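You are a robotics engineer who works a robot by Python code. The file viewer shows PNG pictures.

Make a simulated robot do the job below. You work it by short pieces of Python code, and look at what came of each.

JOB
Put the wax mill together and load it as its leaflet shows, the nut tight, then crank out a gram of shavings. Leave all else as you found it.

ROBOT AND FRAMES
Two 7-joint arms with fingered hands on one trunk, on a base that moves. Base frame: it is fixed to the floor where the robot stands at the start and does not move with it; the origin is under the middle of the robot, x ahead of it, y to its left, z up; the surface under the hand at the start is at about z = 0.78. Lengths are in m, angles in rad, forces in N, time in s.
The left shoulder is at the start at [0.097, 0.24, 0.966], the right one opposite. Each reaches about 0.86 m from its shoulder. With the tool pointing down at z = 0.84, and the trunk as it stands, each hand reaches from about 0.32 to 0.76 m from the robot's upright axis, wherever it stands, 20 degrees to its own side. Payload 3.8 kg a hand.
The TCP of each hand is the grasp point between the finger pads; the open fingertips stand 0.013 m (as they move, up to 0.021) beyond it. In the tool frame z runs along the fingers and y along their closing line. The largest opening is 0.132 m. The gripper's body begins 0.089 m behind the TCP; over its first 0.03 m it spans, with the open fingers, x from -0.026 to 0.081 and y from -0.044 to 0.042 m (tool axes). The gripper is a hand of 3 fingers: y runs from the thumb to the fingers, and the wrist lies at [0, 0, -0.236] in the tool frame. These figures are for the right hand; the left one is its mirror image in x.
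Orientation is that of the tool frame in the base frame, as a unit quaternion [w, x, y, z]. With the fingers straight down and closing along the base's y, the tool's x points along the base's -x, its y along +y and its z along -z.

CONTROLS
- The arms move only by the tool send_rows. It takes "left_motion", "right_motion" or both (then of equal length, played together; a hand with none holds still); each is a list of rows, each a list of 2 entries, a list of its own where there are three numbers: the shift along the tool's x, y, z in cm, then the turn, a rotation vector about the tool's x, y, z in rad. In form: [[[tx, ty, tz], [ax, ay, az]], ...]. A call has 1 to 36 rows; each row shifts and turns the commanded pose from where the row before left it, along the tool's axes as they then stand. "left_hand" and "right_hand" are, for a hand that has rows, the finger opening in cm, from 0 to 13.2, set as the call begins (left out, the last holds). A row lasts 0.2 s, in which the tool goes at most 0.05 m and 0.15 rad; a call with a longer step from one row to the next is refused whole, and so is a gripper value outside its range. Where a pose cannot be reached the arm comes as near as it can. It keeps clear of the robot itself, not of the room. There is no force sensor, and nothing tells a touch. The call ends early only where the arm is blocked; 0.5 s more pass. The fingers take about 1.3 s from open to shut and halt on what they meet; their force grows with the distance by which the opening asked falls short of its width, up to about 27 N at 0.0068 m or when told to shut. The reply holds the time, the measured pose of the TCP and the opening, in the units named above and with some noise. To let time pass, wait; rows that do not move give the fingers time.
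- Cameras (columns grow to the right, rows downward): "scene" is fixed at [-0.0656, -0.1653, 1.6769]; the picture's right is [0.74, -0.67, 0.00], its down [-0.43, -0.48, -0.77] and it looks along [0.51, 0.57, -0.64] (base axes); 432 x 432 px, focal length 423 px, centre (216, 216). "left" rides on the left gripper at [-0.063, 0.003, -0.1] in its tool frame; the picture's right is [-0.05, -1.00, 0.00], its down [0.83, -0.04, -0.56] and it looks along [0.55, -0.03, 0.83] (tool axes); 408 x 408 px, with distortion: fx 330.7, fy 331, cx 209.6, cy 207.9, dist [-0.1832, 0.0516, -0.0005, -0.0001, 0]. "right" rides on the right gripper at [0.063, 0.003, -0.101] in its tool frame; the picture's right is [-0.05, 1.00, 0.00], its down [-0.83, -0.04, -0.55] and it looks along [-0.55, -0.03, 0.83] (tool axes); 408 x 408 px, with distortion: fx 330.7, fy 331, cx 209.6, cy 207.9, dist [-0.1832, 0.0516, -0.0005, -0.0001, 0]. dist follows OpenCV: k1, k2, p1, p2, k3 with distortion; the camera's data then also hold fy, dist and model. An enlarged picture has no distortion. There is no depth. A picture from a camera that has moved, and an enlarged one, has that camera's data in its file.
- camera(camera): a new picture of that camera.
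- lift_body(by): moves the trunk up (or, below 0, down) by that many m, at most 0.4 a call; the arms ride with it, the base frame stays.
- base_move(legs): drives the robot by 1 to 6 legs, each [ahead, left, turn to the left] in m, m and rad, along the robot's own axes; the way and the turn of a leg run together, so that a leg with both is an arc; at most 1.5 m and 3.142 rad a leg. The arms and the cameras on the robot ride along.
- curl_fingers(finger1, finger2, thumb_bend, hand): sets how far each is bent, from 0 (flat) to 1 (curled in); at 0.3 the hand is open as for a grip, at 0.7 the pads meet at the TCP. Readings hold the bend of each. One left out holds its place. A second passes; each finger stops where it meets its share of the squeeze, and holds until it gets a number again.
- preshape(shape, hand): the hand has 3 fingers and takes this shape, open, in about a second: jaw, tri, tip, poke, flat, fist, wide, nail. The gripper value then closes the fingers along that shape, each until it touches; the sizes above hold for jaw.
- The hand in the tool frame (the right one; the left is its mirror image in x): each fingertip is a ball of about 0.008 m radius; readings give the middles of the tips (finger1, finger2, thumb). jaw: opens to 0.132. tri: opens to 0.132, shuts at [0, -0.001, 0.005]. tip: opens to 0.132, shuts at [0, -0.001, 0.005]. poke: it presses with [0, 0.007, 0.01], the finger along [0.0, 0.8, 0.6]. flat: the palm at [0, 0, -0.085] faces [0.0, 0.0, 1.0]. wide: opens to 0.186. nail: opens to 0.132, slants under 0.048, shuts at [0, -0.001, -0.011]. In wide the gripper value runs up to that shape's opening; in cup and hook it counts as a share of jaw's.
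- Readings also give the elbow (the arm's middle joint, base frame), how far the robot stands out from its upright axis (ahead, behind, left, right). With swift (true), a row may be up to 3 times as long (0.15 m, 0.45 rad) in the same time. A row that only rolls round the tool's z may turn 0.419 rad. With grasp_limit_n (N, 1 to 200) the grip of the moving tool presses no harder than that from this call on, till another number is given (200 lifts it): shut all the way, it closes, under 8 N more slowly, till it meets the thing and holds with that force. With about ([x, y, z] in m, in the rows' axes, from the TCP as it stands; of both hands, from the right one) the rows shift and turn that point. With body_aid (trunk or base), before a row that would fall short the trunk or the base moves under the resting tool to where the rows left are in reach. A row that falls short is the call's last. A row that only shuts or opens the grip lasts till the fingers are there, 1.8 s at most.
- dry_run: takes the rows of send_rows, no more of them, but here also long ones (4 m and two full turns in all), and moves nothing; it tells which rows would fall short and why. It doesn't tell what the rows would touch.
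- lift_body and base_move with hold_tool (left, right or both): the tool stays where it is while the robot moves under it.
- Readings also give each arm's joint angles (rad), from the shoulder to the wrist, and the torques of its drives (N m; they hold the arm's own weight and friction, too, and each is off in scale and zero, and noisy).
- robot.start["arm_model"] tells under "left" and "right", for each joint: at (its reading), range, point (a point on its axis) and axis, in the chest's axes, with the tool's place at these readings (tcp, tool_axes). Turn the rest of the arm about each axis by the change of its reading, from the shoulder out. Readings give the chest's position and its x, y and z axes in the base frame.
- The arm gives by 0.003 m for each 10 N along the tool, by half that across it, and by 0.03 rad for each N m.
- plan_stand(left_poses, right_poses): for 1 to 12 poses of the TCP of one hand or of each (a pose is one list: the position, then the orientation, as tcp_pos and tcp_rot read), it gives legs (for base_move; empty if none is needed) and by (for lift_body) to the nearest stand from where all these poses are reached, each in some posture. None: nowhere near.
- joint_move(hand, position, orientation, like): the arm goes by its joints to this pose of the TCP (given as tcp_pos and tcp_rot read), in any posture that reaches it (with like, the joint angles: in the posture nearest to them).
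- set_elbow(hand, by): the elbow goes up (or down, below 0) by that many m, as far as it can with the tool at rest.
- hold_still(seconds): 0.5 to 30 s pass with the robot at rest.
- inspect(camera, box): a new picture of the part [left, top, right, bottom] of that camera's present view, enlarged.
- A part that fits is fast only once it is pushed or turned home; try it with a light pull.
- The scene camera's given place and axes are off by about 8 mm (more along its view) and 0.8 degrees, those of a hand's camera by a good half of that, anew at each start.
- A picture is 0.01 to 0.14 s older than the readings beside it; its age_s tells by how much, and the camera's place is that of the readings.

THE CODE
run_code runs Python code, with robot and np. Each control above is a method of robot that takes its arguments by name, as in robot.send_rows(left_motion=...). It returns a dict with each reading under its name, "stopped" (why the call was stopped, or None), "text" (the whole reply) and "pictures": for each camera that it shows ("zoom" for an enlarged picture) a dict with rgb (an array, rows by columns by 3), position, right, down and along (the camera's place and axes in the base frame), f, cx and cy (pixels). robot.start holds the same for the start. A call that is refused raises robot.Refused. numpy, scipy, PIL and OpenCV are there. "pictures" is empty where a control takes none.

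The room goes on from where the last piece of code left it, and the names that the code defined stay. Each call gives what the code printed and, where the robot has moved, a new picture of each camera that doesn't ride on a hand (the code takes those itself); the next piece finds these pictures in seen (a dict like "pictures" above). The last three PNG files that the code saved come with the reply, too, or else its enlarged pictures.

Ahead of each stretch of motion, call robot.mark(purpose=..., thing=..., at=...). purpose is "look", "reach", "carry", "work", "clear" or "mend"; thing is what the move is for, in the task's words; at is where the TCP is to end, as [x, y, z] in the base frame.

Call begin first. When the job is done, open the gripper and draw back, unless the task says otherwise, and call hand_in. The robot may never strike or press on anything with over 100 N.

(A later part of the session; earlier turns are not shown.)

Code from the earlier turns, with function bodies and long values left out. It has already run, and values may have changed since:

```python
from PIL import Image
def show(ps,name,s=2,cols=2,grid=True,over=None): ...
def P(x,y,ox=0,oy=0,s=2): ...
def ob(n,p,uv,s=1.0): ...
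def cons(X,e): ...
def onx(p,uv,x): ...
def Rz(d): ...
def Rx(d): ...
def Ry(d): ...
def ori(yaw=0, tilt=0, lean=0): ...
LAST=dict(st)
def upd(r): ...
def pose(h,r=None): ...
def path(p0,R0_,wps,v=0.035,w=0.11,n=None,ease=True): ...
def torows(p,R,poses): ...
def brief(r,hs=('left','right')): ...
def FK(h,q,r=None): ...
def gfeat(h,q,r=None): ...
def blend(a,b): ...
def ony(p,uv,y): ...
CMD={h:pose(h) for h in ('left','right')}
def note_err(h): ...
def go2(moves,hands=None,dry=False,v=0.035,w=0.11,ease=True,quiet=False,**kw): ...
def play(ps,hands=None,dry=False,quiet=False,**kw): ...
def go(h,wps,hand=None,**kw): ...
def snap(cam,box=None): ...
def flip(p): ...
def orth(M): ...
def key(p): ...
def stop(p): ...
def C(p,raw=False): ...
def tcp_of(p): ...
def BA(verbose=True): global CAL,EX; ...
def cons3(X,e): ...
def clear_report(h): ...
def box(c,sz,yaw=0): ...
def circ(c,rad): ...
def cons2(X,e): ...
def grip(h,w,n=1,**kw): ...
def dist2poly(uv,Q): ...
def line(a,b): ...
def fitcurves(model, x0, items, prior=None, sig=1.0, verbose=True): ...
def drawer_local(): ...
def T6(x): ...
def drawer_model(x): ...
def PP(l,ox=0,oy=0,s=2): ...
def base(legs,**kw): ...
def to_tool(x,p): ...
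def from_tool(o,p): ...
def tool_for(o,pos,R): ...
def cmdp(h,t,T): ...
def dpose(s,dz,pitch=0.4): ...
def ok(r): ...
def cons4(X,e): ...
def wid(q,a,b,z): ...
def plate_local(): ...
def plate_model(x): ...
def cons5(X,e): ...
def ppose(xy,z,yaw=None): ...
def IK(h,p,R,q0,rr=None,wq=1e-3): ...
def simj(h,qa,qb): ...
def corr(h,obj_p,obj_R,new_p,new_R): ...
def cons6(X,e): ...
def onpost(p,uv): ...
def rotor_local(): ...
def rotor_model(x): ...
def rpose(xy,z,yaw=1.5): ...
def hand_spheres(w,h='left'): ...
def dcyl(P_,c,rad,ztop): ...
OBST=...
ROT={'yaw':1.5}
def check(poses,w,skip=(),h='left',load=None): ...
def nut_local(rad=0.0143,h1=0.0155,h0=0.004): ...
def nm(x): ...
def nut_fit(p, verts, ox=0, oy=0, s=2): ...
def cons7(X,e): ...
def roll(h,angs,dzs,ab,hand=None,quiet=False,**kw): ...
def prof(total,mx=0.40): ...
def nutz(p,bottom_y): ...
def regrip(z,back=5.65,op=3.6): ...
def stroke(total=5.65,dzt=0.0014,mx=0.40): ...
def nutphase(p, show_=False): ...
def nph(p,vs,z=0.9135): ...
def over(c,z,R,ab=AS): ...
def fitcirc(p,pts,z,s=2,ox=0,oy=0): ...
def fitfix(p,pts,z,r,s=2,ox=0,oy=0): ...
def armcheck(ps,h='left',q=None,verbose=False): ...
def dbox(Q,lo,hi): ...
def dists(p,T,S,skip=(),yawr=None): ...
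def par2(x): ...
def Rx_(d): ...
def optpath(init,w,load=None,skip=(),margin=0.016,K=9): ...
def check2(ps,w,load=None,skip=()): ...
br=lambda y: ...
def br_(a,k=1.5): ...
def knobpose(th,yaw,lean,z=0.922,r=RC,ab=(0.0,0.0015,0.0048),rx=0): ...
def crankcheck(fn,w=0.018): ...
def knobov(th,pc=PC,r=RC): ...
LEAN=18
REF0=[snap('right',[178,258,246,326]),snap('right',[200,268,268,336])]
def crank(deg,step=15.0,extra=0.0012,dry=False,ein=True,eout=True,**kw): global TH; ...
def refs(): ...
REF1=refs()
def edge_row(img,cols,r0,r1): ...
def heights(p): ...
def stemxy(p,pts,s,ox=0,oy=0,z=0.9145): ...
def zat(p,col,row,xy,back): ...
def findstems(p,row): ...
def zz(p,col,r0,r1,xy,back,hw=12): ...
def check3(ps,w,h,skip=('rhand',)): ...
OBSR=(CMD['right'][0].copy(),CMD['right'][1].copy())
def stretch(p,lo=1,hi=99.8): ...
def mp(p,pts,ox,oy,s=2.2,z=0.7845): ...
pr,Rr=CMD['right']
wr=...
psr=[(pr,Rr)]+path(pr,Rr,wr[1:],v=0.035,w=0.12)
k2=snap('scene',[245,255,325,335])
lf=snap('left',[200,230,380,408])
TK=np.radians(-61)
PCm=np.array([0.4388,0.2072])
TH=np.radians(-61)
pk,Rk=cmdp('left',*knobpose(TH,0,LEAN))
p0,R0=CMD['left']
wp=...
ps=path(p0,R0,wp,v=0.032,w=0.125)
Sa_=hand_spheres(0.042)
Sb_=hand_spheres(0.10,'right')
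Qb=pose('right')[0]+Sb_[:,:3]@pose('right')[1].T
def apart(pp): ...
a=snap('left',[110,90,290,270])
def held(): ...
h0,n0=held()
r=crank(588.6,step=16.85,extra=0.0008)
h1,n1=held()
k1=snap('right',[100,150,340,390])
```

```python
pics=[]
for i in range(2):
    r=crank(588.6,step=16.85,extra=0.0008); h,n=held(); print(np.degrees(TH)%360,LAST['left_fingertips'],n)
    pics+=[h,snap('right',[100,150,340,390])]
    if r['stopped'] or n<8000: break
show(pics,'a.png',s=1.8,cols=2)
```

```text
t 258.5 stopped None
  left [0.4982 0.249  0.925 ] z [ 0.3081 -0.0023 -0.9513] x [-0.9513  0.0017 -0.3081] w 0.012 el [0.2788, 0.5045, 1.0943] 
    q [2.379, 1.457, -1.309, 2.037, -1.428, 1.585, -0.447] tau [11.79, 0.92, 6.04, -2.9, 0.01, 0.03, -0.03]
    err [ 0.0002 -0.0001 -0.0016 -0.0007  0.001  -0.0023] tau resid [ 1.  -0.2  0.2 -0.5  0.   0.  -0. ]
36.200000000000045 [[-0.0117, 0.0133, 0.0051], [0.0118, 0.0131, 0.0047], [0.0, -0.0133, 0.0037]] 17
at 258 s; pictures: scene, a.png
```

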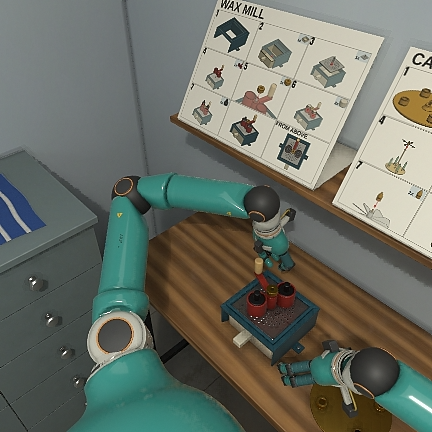

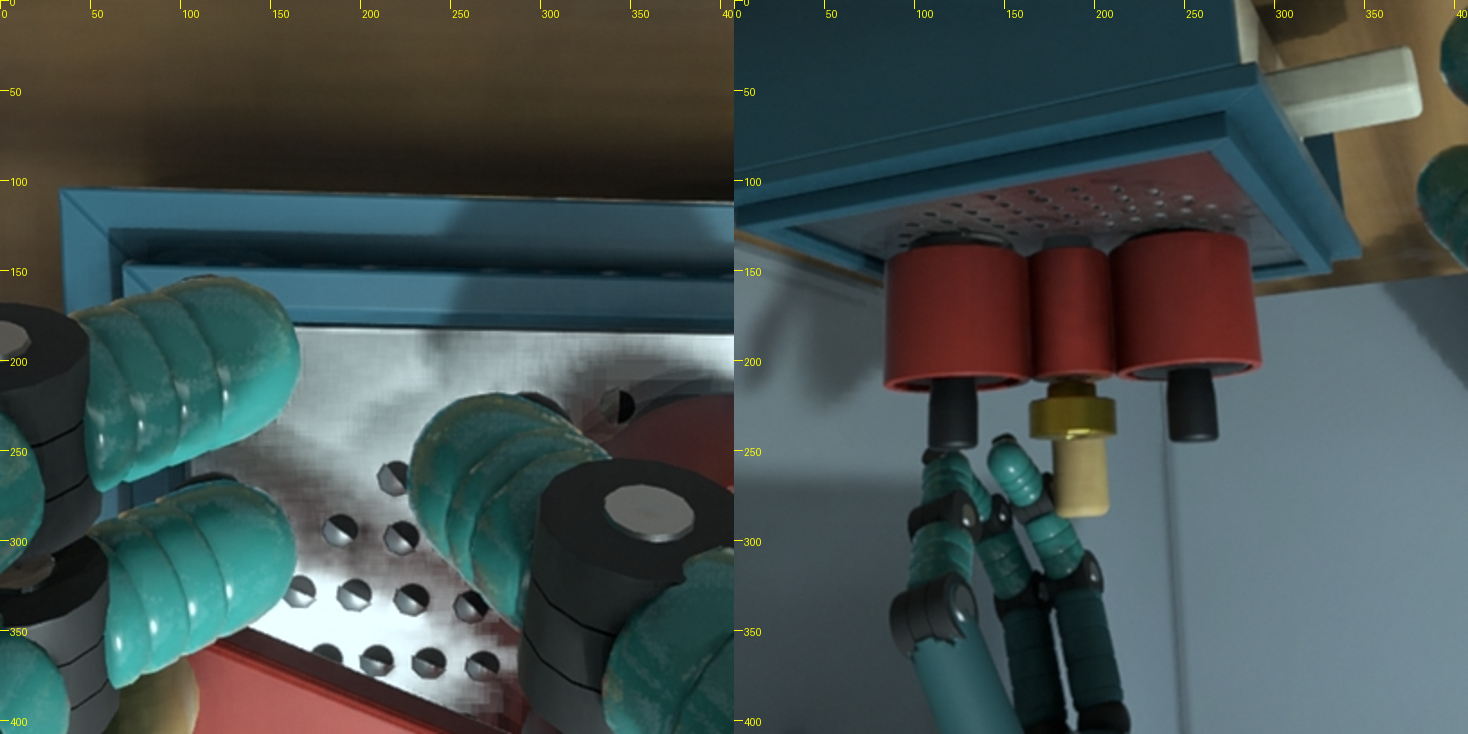

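```python
k1=snap('right',[150,240,290,380]); k2=snap('scene',[235,250,307,322]); lf=snap('left',[60,200,268,408])
TK=np.radians(67); PCm=np.array([0.4392,0.2072])
show([C(k1),C(k2),br_(lf,1.2)],'a.png',s=1.5,cols=3,over=knobov(TK,PCm,0.075))
S6=[snap('right',[150,255,218,323]),snap('right',[195,252,263,320])]
show(S6+[k2],'b.png',s=1.5,cols=3)
```

```text
at 258 s; pictures: a.png, b.png
```

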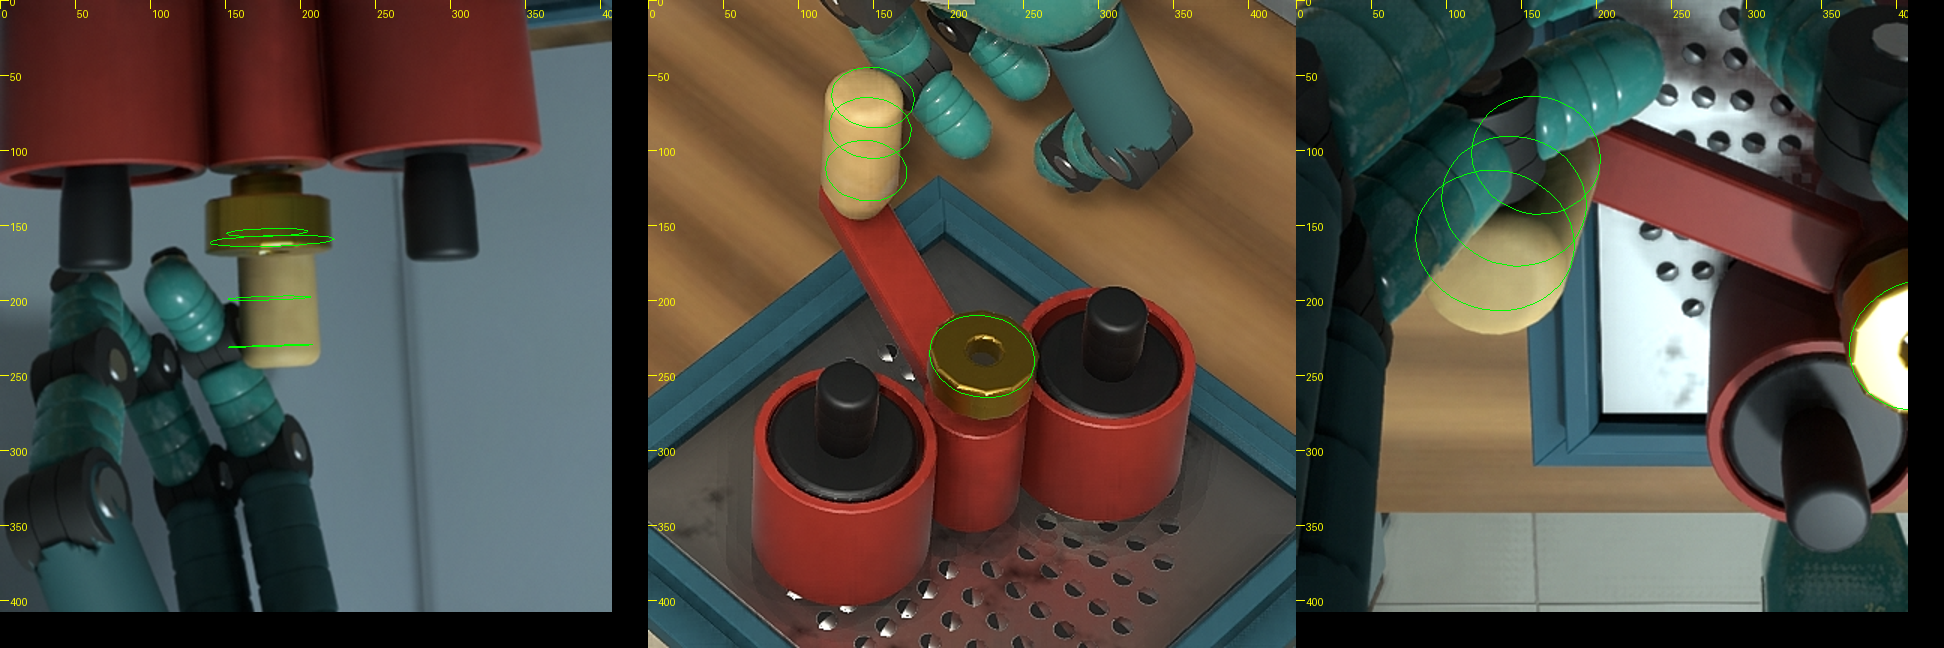

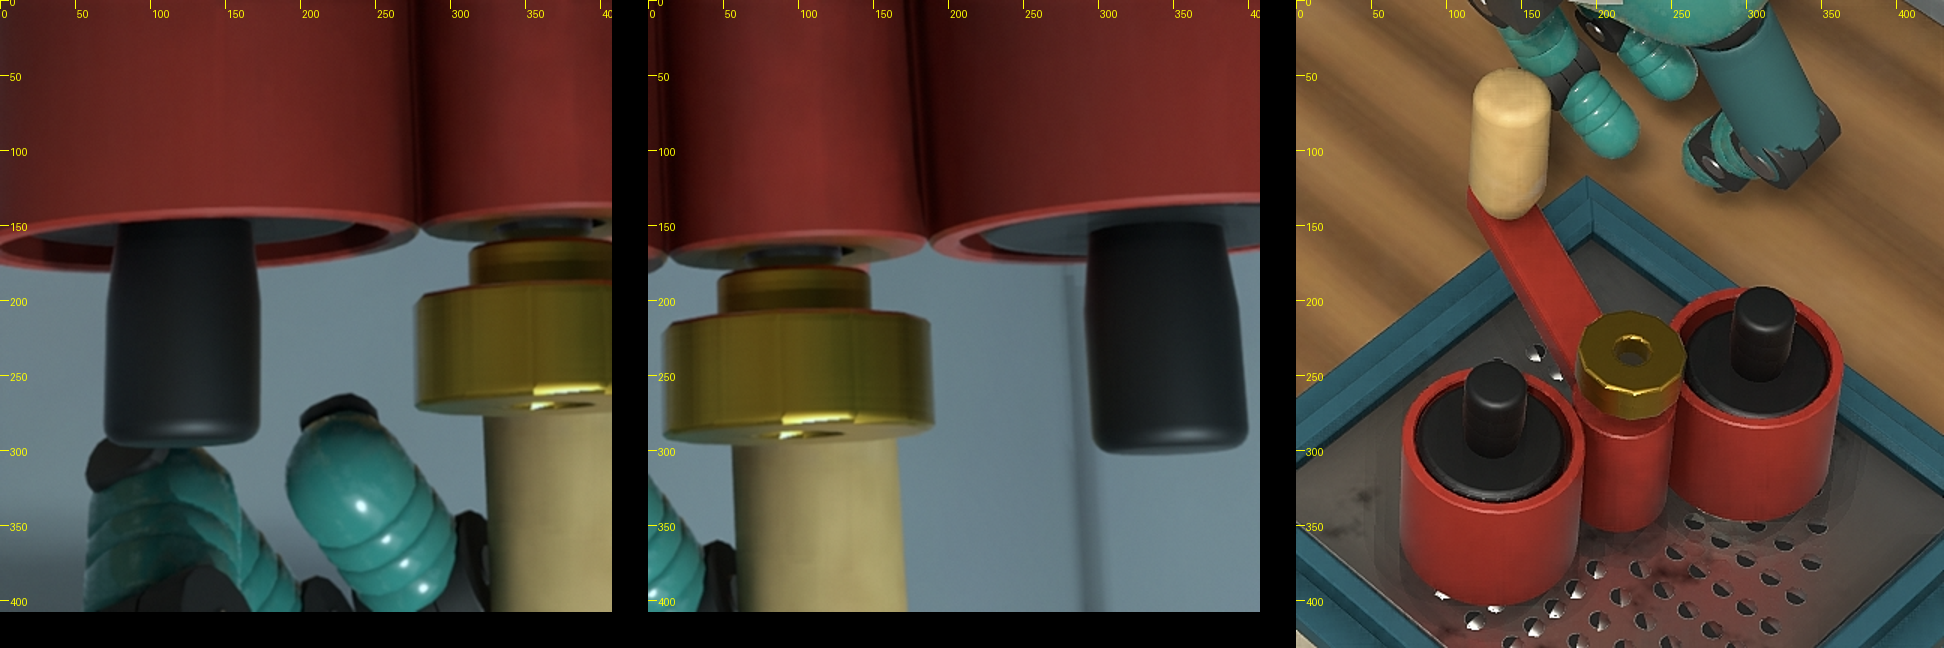

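```python
N=np.array([0.4396,0.2072]); 
for p,col,r0,r1,ang,nc,nr in ((S6[0],85,285,304,-21,300,(268,295)),(S6[1],348,290,330,159,35,(285,315))):
    xy=N+0.0375*np.array([np.cos(np.radians(ang)),np.sin(np.radians(ang))])
    print(ang,edge_row(p['rgb'],range(col-3,col+3),r0,r1))
for p,(c1,r1),(c2,r2),ang in ((S6[0],(185,446.5),(545,418),-21),(S6[1],(1170-648,455),(798-648,445),159)):
    xy=N+0.0375*np.array([np.cos(np.radians(ang)),np.sin(np.radians(ang))])
    print(ang,round((zat(p,*P(c1,r1,0,0,1.5),xy,0.0055)-zat(p,*P(c2,r2,0,0,1.5),N,0.012))*1000,2))
TB=np.array([0,-0.075,0.004]); RT=0.0783; LAG=np.radians(14.2); PCT=np.array([0.4391,0.2060])
def thumbpose(ph,z=0.924,r=RT):
    R=ori(0,0,10+8*np.cos(ph)); k=np.r_[PCT+r*np.array([np.cos(ph),np.sin(ph)]),z]; return k-R@TB,R
S=hand_spheres(0.132); out={}; pp=[]
for d in range(0,360,10):
    ph=np.radians(d); p,R=thumbpose(ph); pp.append((p,R)); th=ph+LAG
    OBST['wR']=(PCm+0.037*np.array([np.sin(th),-np.cos(th)]),0.009,0.919); OBST['wL']=(PCm-0.037*np.array([np.sin(th),-np.cos(th)]),0.009,0.919)
    dd=dists(p,R,S,(),yawr=np.degrees(th)); dd['knob_fingers']=dd['knob'][:12]
    for k,x in dd.items():
        if k not in out or x.min()<out[k][0]: out[k]=(round(float(x.min()),3),d)
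print({k:v for k,v in out.items() if v[0]<0.06}); armcheck(pp); print('apart',min((np.linalg.norm((p+S[:,:3]@R.T)[:,None]-Qb[None],axis=2)-S[:,3][:,None]-Sb_[:,3][None]).min() for p,R in pp))
ROT['yaw']=69; th=np.radians(69); OBST['wR']=(PCm+0.037*np.array([np.sin(th),-np.cos(th)]),0.009,0.919); OBST['wL']=(PCm-0.037*np.array([np.sin(th),-np.cos(th)]),0.009,0.919)
p0,R0=CMD['left']; PHI=np.radians(42); pe,Re=cmdp('left',*thumbpose(PHI)); print(p0,pe)
wp=[(p0+[0.009,0.002,0.001],R0),(p0+[0.012,0.03,0.002],R0),(pe+[0.004,-0.02,0.001],Re),(pe,Re)]
ps=path(p0,R0,wp,v=0.016); print(len(ps)); 
for dl in (0,1,2): check3(ps,[0.0115]*dl+[0.03,0.05,0.07,0.09,0.11,0.132],'left')
r=play({'left':ps},dry=True)
```

```text
-21 297.7838541667211
159 302.4445138888707
-21 2.23
159 2.55
{'shelf': (0.018, 0), 'housing': (0.056, 310), 'knob': (-0.004, 30), 'cups': (0.031, 300), 'arm': (0.019, 0), 'rhand': (0.041, 270), 'nut': (0.05, 270), 'wR': (0.053, 240), 'wL': (0.037, 300)}
forearm axis to shelf 0.06 q min [ 2.34  1.35 -1.33  1.97 -1.44  1.58 -0.74] max [ 2.46  1.81 -1.26  2.26 -1.04  1.75 -0.23]
apart 0.09012337669948015
[0.498  0.2491 0.9266] [0.4965 0.3341 0.9278]
8
{'shelf': (0.023, 3), 'knob': (0.004, 0), 'cups': (0.026, 0), 'arm': (0.02, 0), 'wR': (0.019, 0)}
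{'shelf': (0.023, 3), 'knob': (0.002, 0), 'arm': (0.022, 0), 'wR': (0.022, 0)}
{'shelf': (0.023, 3), 'knob': (0.002, 0), 'arm': (0.022, 0), 'wR': (0.022, 0)}
8 every row is in reach
left fingertips at the last pose, as now bent (base frame): [[0.51, 0.347, 0.926], [0.487, 0.347, 0.919], [0.498, 0.32, 0.923]]
at 258 s; pictures: scene
```

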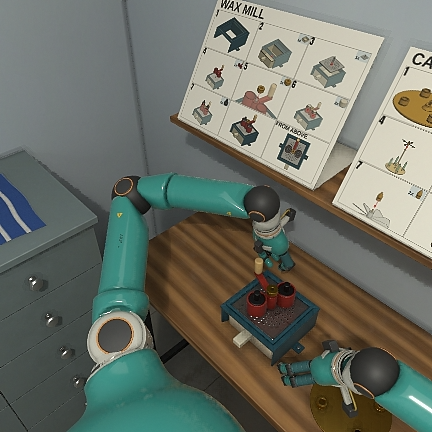

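```python
for p,(c1,a1_,b1_),(c2,a2_,b2_),ang in ((S6[0],(100,288,303),(363,270,296),-21),(S6[1],(348,290,330),(101,289,315),159)):
    xy=N+0.0375*np.array([np.cos(np.radians(ang)),np.sin(np.radians(ang))])
    r1=edge_row(p['rgb'],range(c1-8,c1+8),a1_,b1_); r2=edge_row(p['rgb'],range(c2-10,c2+10),a2_,b2_)
    print(ang,round(r1,2),round(r2,2),round((zat(p,c1,r1,xy,0.0055)-zat(p,c2,r2,N,0.012))*1000,2))
ims=[Image.fromarray(S6[0]['rgb']).crop((50,255,408,315)).resize((358*5,300),Image.BICUBIC),Image.fromarray(S6[1]['rgb']).crop((20,265,378+20,325)).resize((378*5,300),Image.BICUBIC),Image.fromarray(REF4[0]['rgb']).crop((30,255,408,315)).resize((378*5,300),Image.BICUBIC)]
o=Image.new('RGB',(1890,900))
for i,im in enumerate(ims): o.paste(im,(0,300*i))
o.save('a.png')
```

```text
-21 298.3 269.49 3.66
159 302.44 288.5 3.65
at 258 s; pictures: a.png
```

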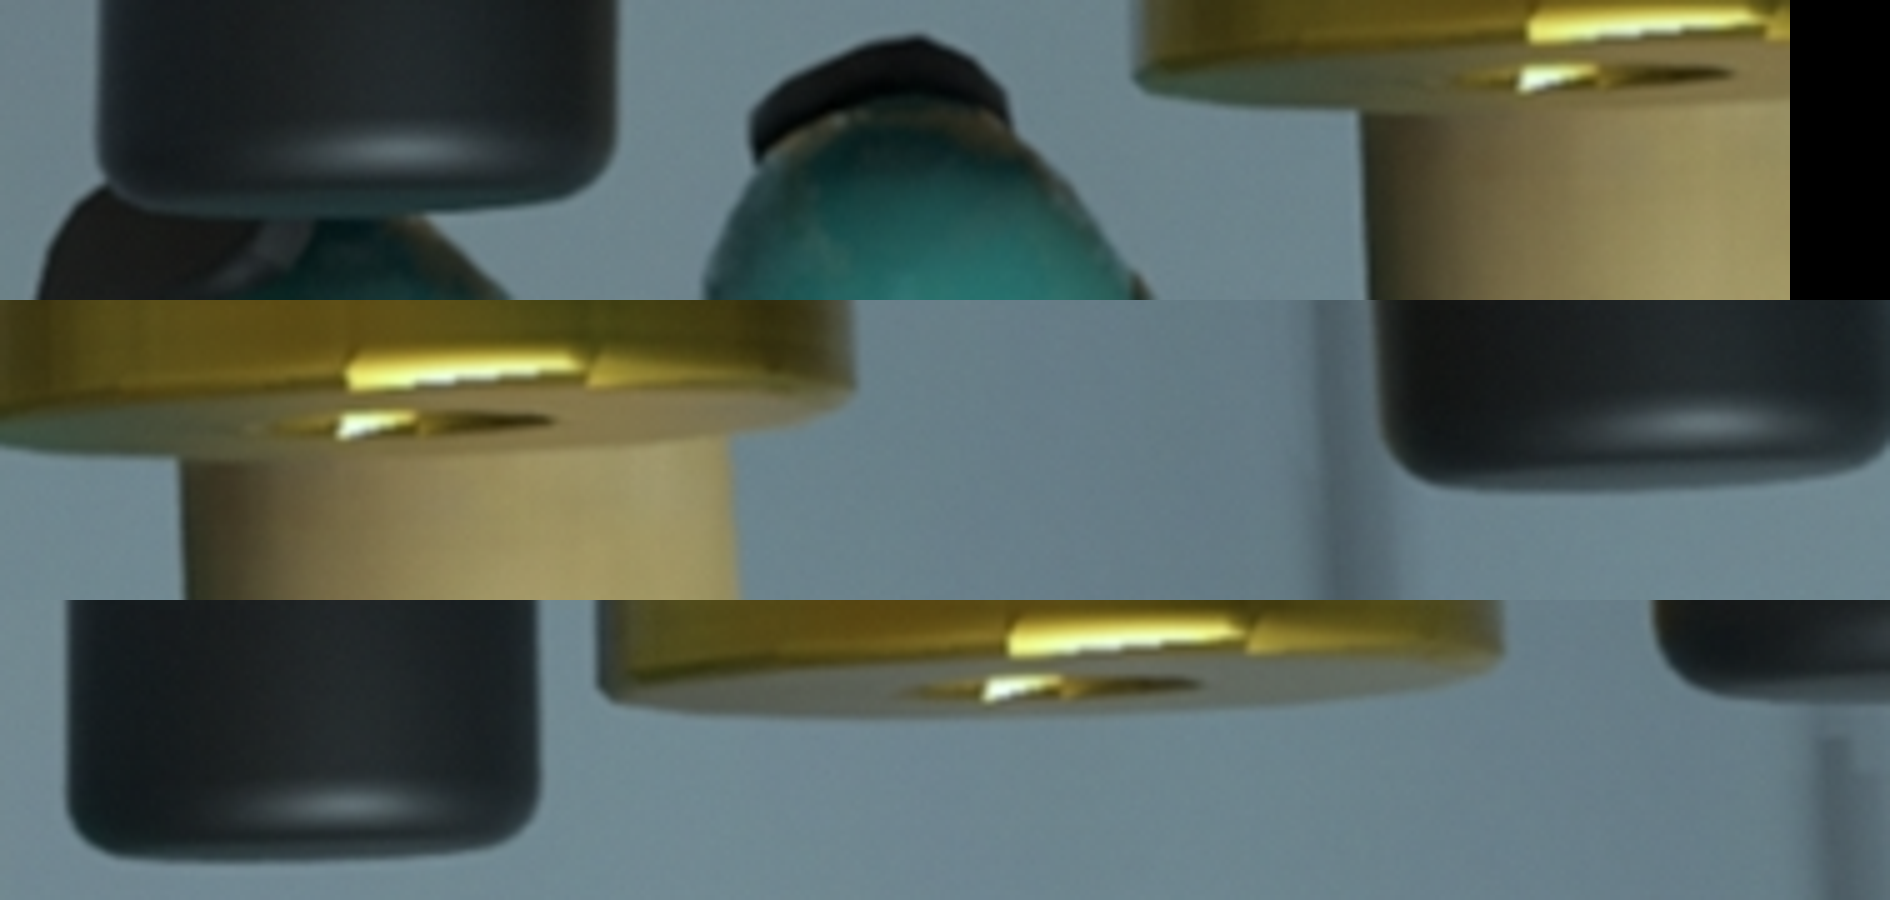

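```python
robot.mark(purpose='mend',thing='crank',at=[float(v) for v in pe])
r=play({'left':ps},{'left':13.2})
def stir(deg,step=18.0,dry=False):
    global PHI
    n=int(np.ceil(abs(deg)/step+1-1e-9)); w=np.ones(n); w[0]=w[-1]=0.5
    ph=PHI+np.radians(deg)*np.cumsum(w)/w.sum(); ex=np.full(n,0.0012); ex[0]=0.0004; ex[-1]=0
    r=play({'left':[cmdp('left',*thumbpose(t,r=RT-0.0006+e)) for t,e in zip(ph,ex)]},dry=dry)
    if not dry: PHI=ph[-1]
    return r
k0=snap('scene',[225,235,315,325])
assert ok(stir(360,dry=True))
robot.mark(purpose='work',thing='crank',at=[float(v) for v in thumbpose(np.radians(290))[0]])
r=stir(248,step=16)
k1=snap('right',[100,150,340,390]); k2=snap('scene',[235,245,325,335]); lf=snap('left')
show([C(k0),C(k1),C(k2)],'a.png',s=1.5,cols=3,over=knobov(PHI+LAG,PCm,0.075)); print(LAST['left_fingertips'])
```

```text
t 260.3 stopped None
  left [0.4972 0.3338 0.9275] z [ 0.2754 -0.0017 -0.9613] x [-0.9613 -0.0023 -0.2754] w 0.1315 el [0.2263, 0.5435, 1.0847] 
    q [2.33, 1.658, -1.307, 1.988, -1.388, 1.588, -0.7] tau [10.05, -0.47, 6.25, -3.22, -0.08, -0.11, -0.03]
    err [ 0.0007 -0.0003 -0.0003 -0.0013 -0.0007  0.0017] tau resid [ 0.6 -1.3  0.3 -1.1 -0.1 -0.1 -0. ]
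21 every row is in reach
left fingertips at the last pose, as now bent (base frame): [[0.509, 0.408, 0.925], [0.486, 0.408, 0.919], [0.498, 0.259, 0.923]]
t 264.2 stopped None
  left [0.4659 0.2079 0.926 ] z [ 0.2206 -0.0004 -0.9754] x [-0.9754  0.004  -0.2206] w 0.1321 el [0.3032, 0.4803, 1.1043] 
    q [2.436, 1.358, -1.318, 2.047, -1.319, 1.637, -0.328] tau [11.8, 1.25, 5.37, -2.91, -0.31, 0.0, 0.09]
    err [ 0.0008 -0.0008 -0.0019  0.0014 -0.0001 -0.004 ] tau resid [ 0.6  0.1 -0.4 -0.3 -0.3  0.   0.1]
[[-0.0122, 0.0742, 0.0059], [0.0123, 0.0741, 0.0056], [0.001, -0.0755, 0.0042]]
at 264 s; pictures: scene, a.png
```

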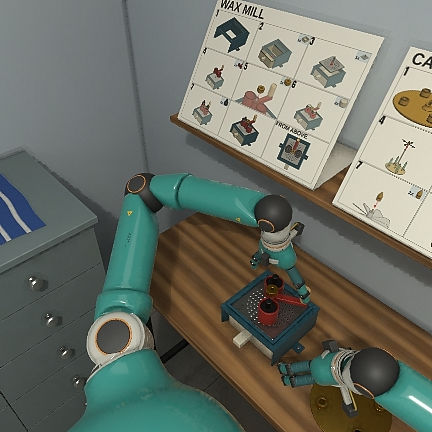

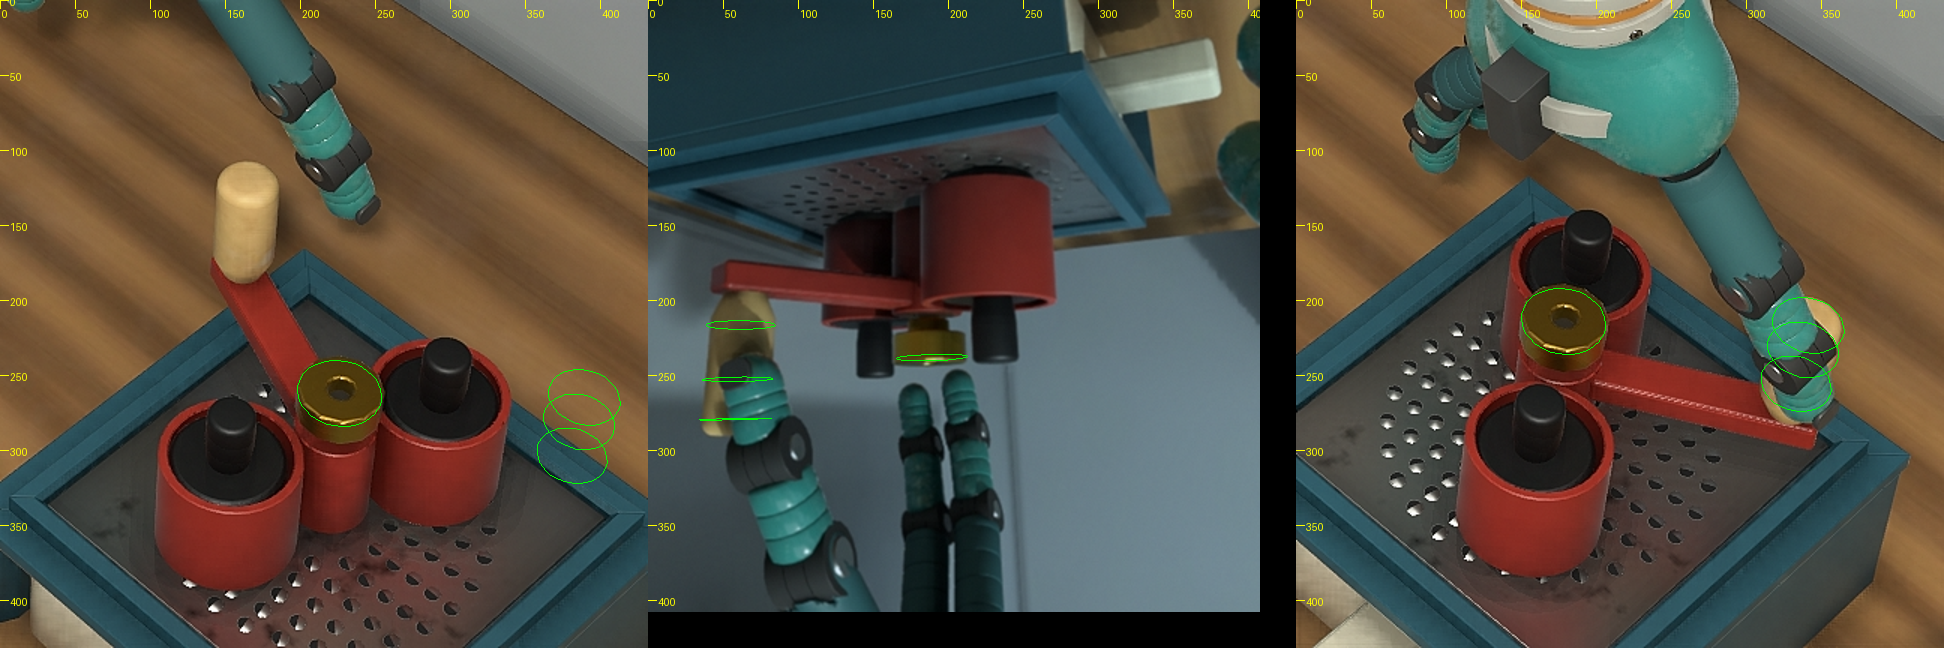

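```python
def cam2(): return [C(snap('right',[100,150,340,390])),C(snap('scene',[225,240,325,340]))]
robot.mark(purpose='work',thing='crank',at=[float(v) for v in thumbpose(PHI+np.radians(554.3))[0]])
r=stir(554.3,step=15.9); P1=cam2(); ov1=knobov(PHI+LAG,PCm,0.075); print(np.degrees(PHI+LAG)%360)
show(P1,'a.png',s=1.7,cols=2,over=ov1)
```

```text
t 271.8 stopped None
  left [0.395  0.3464 0.9269] z [ 0.0998  0.0022 -0.995 ] x [-0.995  -0.0039 -0.0999] w 0.131 el [0.1844, 0.5603, 1.0812] 
    q [2.367, 1.813, -1.264, 2.168, -1.164, 1.737, -0.637] tau [6.68, -1.45, 4.98, -3.25, 0.22, -0.16, -0.15]
    err [-0.0002  0.0005 -0.0011  0.0028 -0.0042  0.0041] tau resid [-0.5 -1.3 -0.4 -0.6  0.2 -0.2 -0.2]
138.4999999999999
at 272 s; pictures: scene, a.png
```

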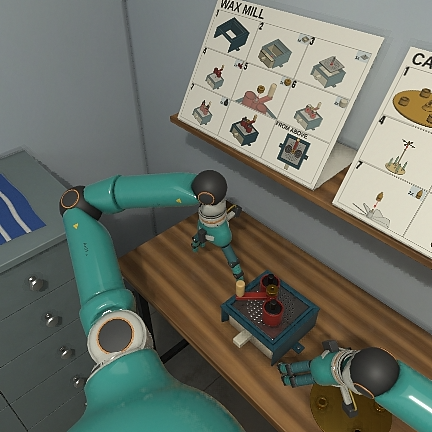

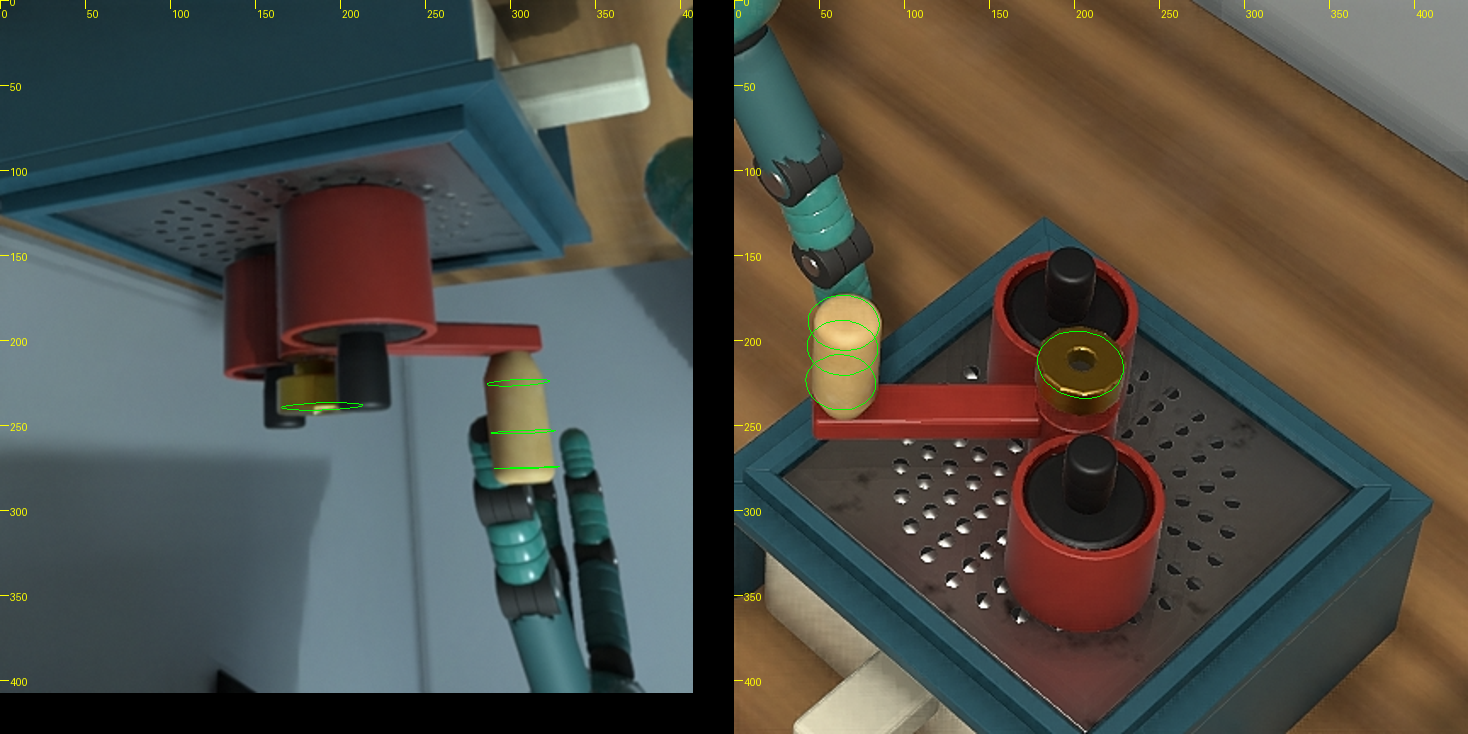

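```python
robot.mark(purpose='work',thing='crank',at=[float(v) for v in thumbpose(PHI+np.radians(2*554.3))[0]])
r=stir(554.3,step=15.9); P1=cam2(); ov1=knobov(PHI+LAG,PCm,0.075); print(np.degrees(PHI+LAG)%360)
show(P1,'b.png',s=1.7,cols=2,over=ov1)
assert not r['stopped']
r=stir(554.3,step=15.9); P1=cam2(); ov1=knobov(PHI+LAG,PCm,0.075); print(np.degrees(PHI+LAG)%360)
show(P1,'a.png',s=1.7,cols=2,over=ov1)
```

```text
t 279.7 stopped None
  left [0.4962 0.2318 0.928 ] z [ 0.2754 -0.0003 -0.9613] x [-0.9613  0.002  -0.2754] w 0.132 el [0.2933, 0.4928, 1.1008] 
    q [2.407, 1.396, -1.33, 2.0, -1.395, 1.604, -0.421] tau [12.0, 1.5, 5.2, -2.92, -0.43, 0.02, 0.09]
    err [-0.0004  0.0015  0.0002  0.0013  0.0003 -0.002 ] tau resid [ 0.7  0.3 -0.7 -0.5 -0.4  0.   0.1]
332.79999999999995
t 287.4 stopped None
  left [0.37   0.3187 0.9271] z [ 0.054   0.0022 -0.9985] x [-0.9985 -0.0059 -0.054 ] w 0.1315 el [0.1917, 0.5571, 1.0891] 
    q [2.512, 1.77, -1.367, 2.231, -1.086, 1.744, -0.518] tau [6.88, -1.55, 4.75, -3.45, 0.16, -0.36, -0.02]
    err [-0.      0.0016 -0.0009  0.0028 -0.0037  0.006 ] tau resid [-0.3 -0.3 -0.3 -0.6  0.2 -0.4 -0. ]
167.10000000000014
at 287 s; pictures: scene, b.png, a.png
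```

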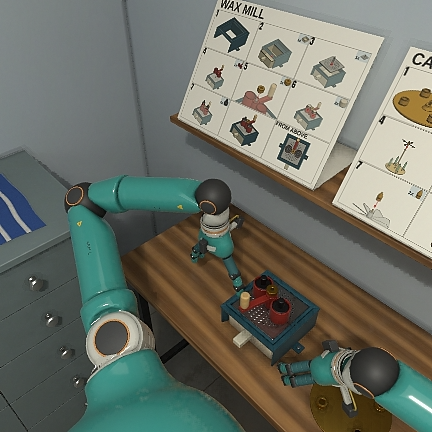

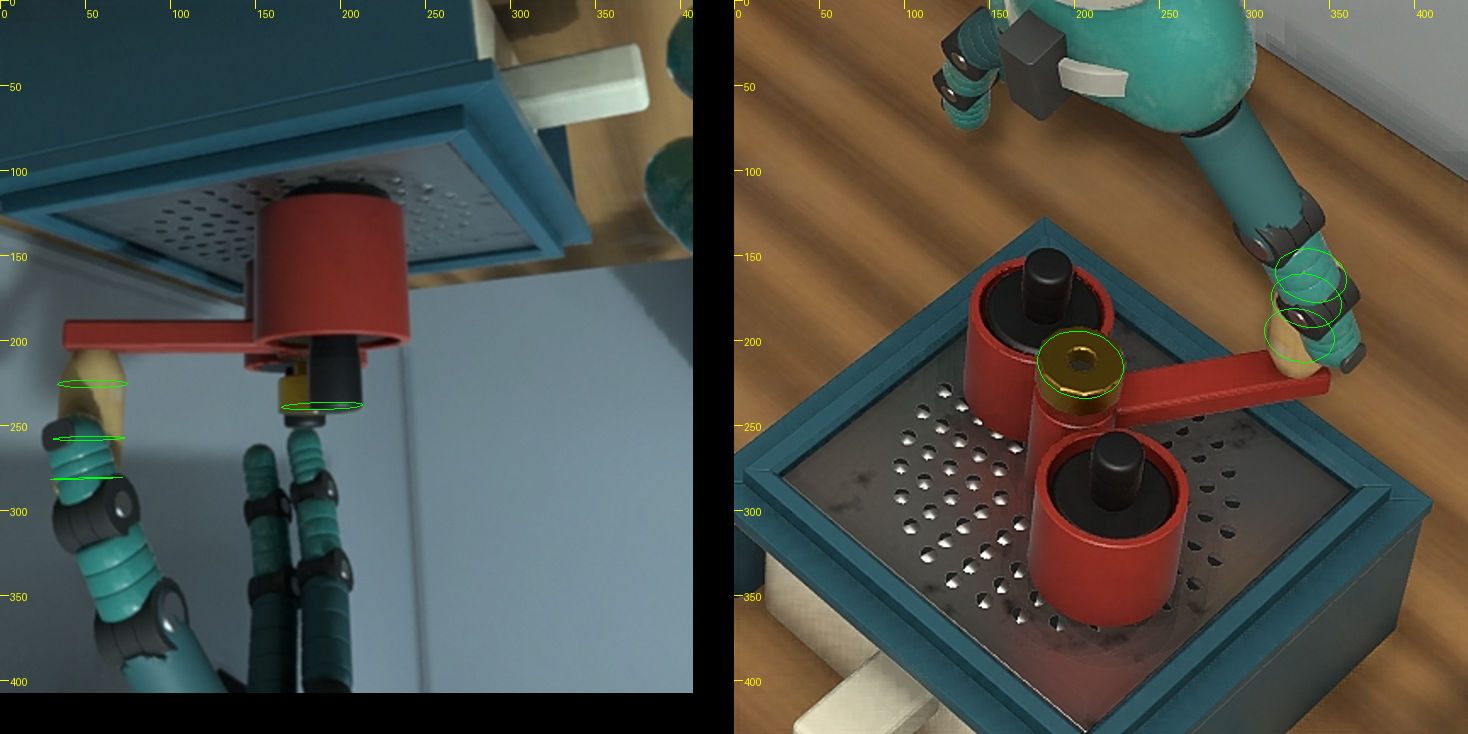

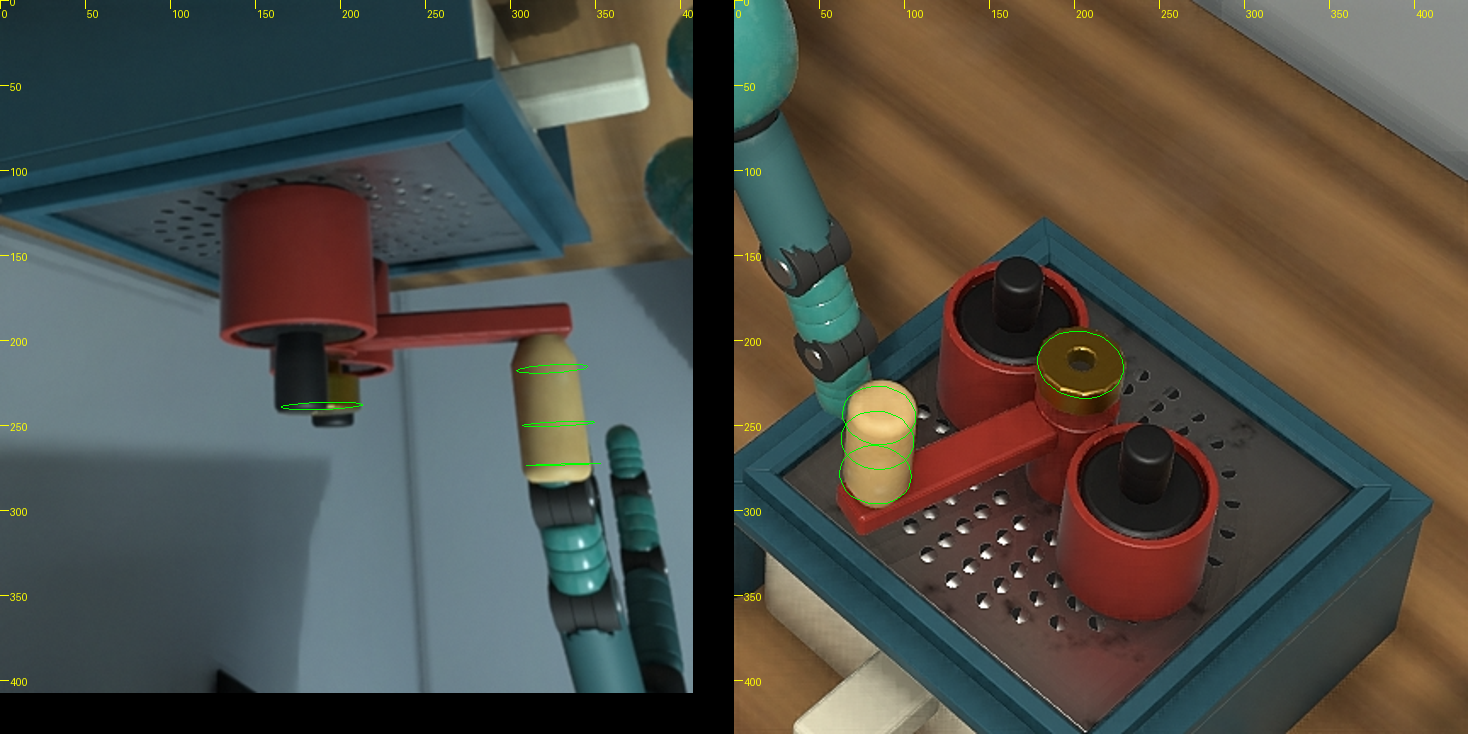

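```python
robot.mark(purpose='work',thing='crank',at=[float(v) for v in thumbpose(PHI+np.radians(554.3))[0]])
r=stir(554.3,step=15.9); print(np.degrees(PHI+LAG)%360)
F=[snap('right',[170,254,238,322]),snap('right',[100,150,340,390]),snap('left'),snap('scene',[225,250,325,350])]
show([REF0[0],F[0],C(F[1]),C(F[2]),C(F[3])],'a.png',s=1.5,cols=3)
```

```text
t 295.0 stopped None
  left [0.5152 0.2655 0.926 ] z [ 0.3081 -0.0023 -0.9513] x [-0.9513  0.0017 -0.3081] w 0.1318 el [0.2778, 0.5103, 1.0939] 
    q [2.382, 1.477, -1.342, 1.977, -1.431, 1.566, -0.531] tau [10.88, 0.58, 5.29, -2.82, -0.4, 0.05, 0.08]
    err [ 0.0013  0.001  -0.0018 -0.0007 -0.0025 -0.0023] tau resid [-0.1 -0.5 -0.7 -0.6 -0.4  0.   0.1]
1.400000000000091
at 295 s; pictures: scene, a.png
```

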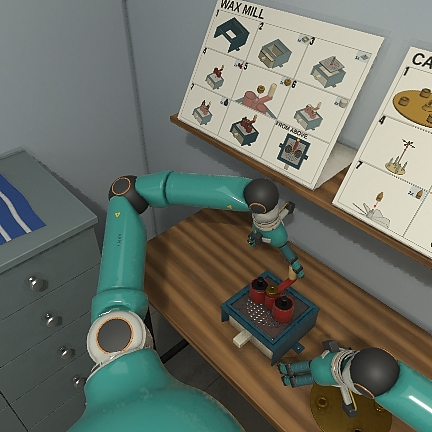

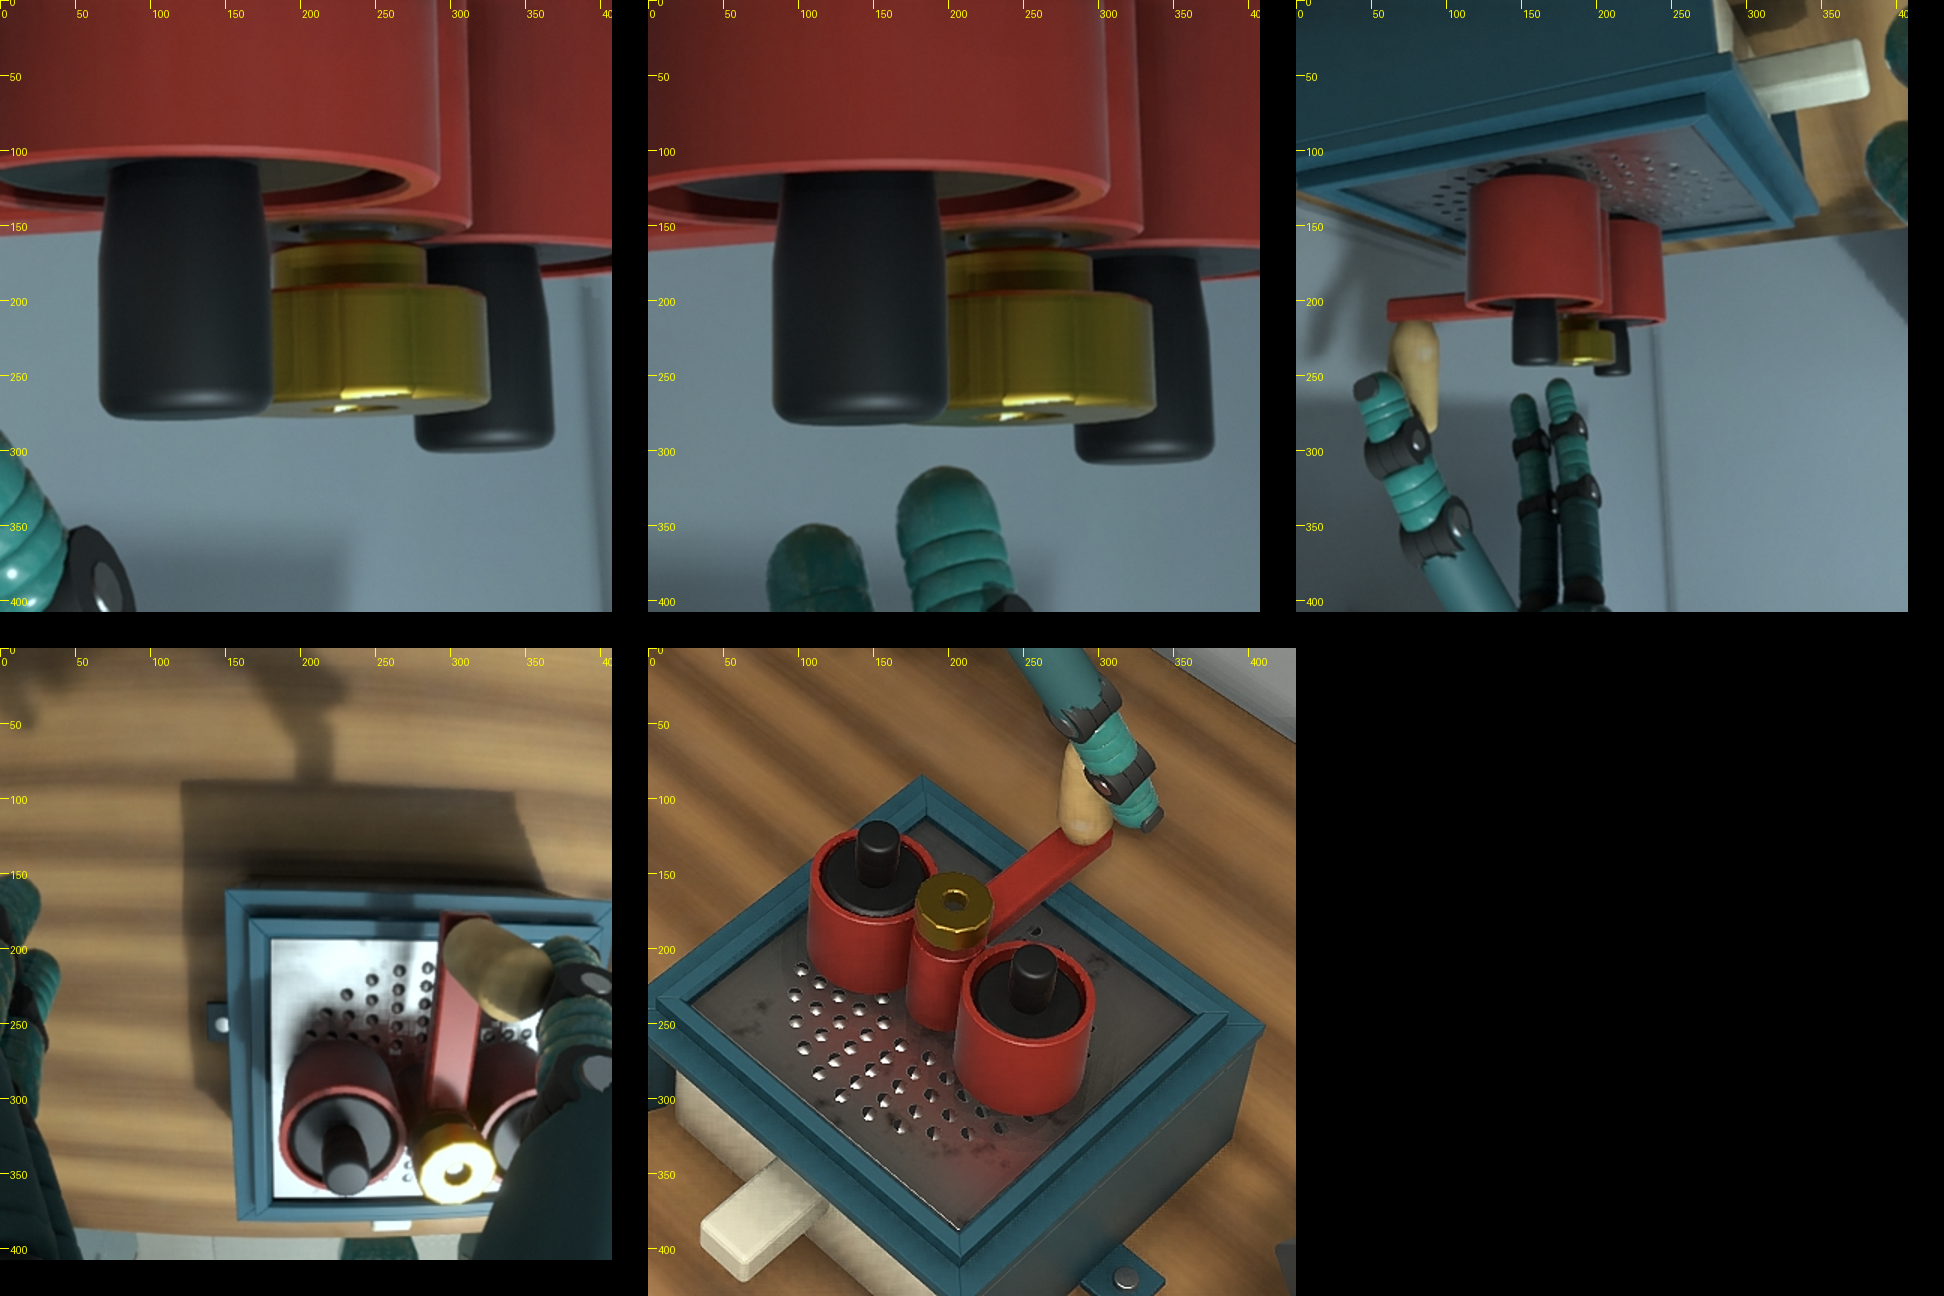

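```python
f2=snap('left',[190,270,400,408])
for rep in range(2):
    p=snap('right',[170,254,238,322])
    Nn=np.array([0.4392,0.2074])
    for A,B in (((0.4395,0.2452),(0.4385,0.1695)),):
        rn=edge_row(p['rgb'],range(236,262),279,300); ra=edge_row(p['rgb'],range(319,343),290,330); rb=edge_row(p['rgb'],range(129,153),268,300)
        zn=zat(p,249,rn,Nn,0.012); print(round(rn,2),round(ra,2),round(rb,2),'A',round((zat(p,331,ra,A,0.0055)-zn)*1000,2),'B',round((zat(p,141,rb,B,0.0055)-zn)*1000,2),round(zn,4))
for q_,(ca,cb,cn) in ((REF0[0],(323,124,240)),(REF1[0],(313,141,240))): print(edge_row(q_['rgb'],range(cn-12,cn+12),268,296),edge_row(q_['rgb'],range(ca-12,ca+12),280,322),edge_row(q_['rgb'],range(cb-12,cb+12),262,300))
ims=[Image.fromarray(x['rgb']).crop((50,250,400,320)).resize((1750,350),Image.BICUBIC) for x in (REF0[0],REF1[0],p)]
o=Image.new('RGB',(1750,1050))
for i,im in enumerate(ims): o.paste(im,(0,350*i))
o.save('a.png')
```

```text
283.06 308.62 283.46 A 2.5 B 2.73 0.9156
283.09 308.65 283.47 A 2.5 B 2.72 0.9156
276.0865384615318 300.913562091446 279.7741228069972
273.70694444430893 299.5535345716926 276.66666666664406
at 295 s; pictures: a.png
```

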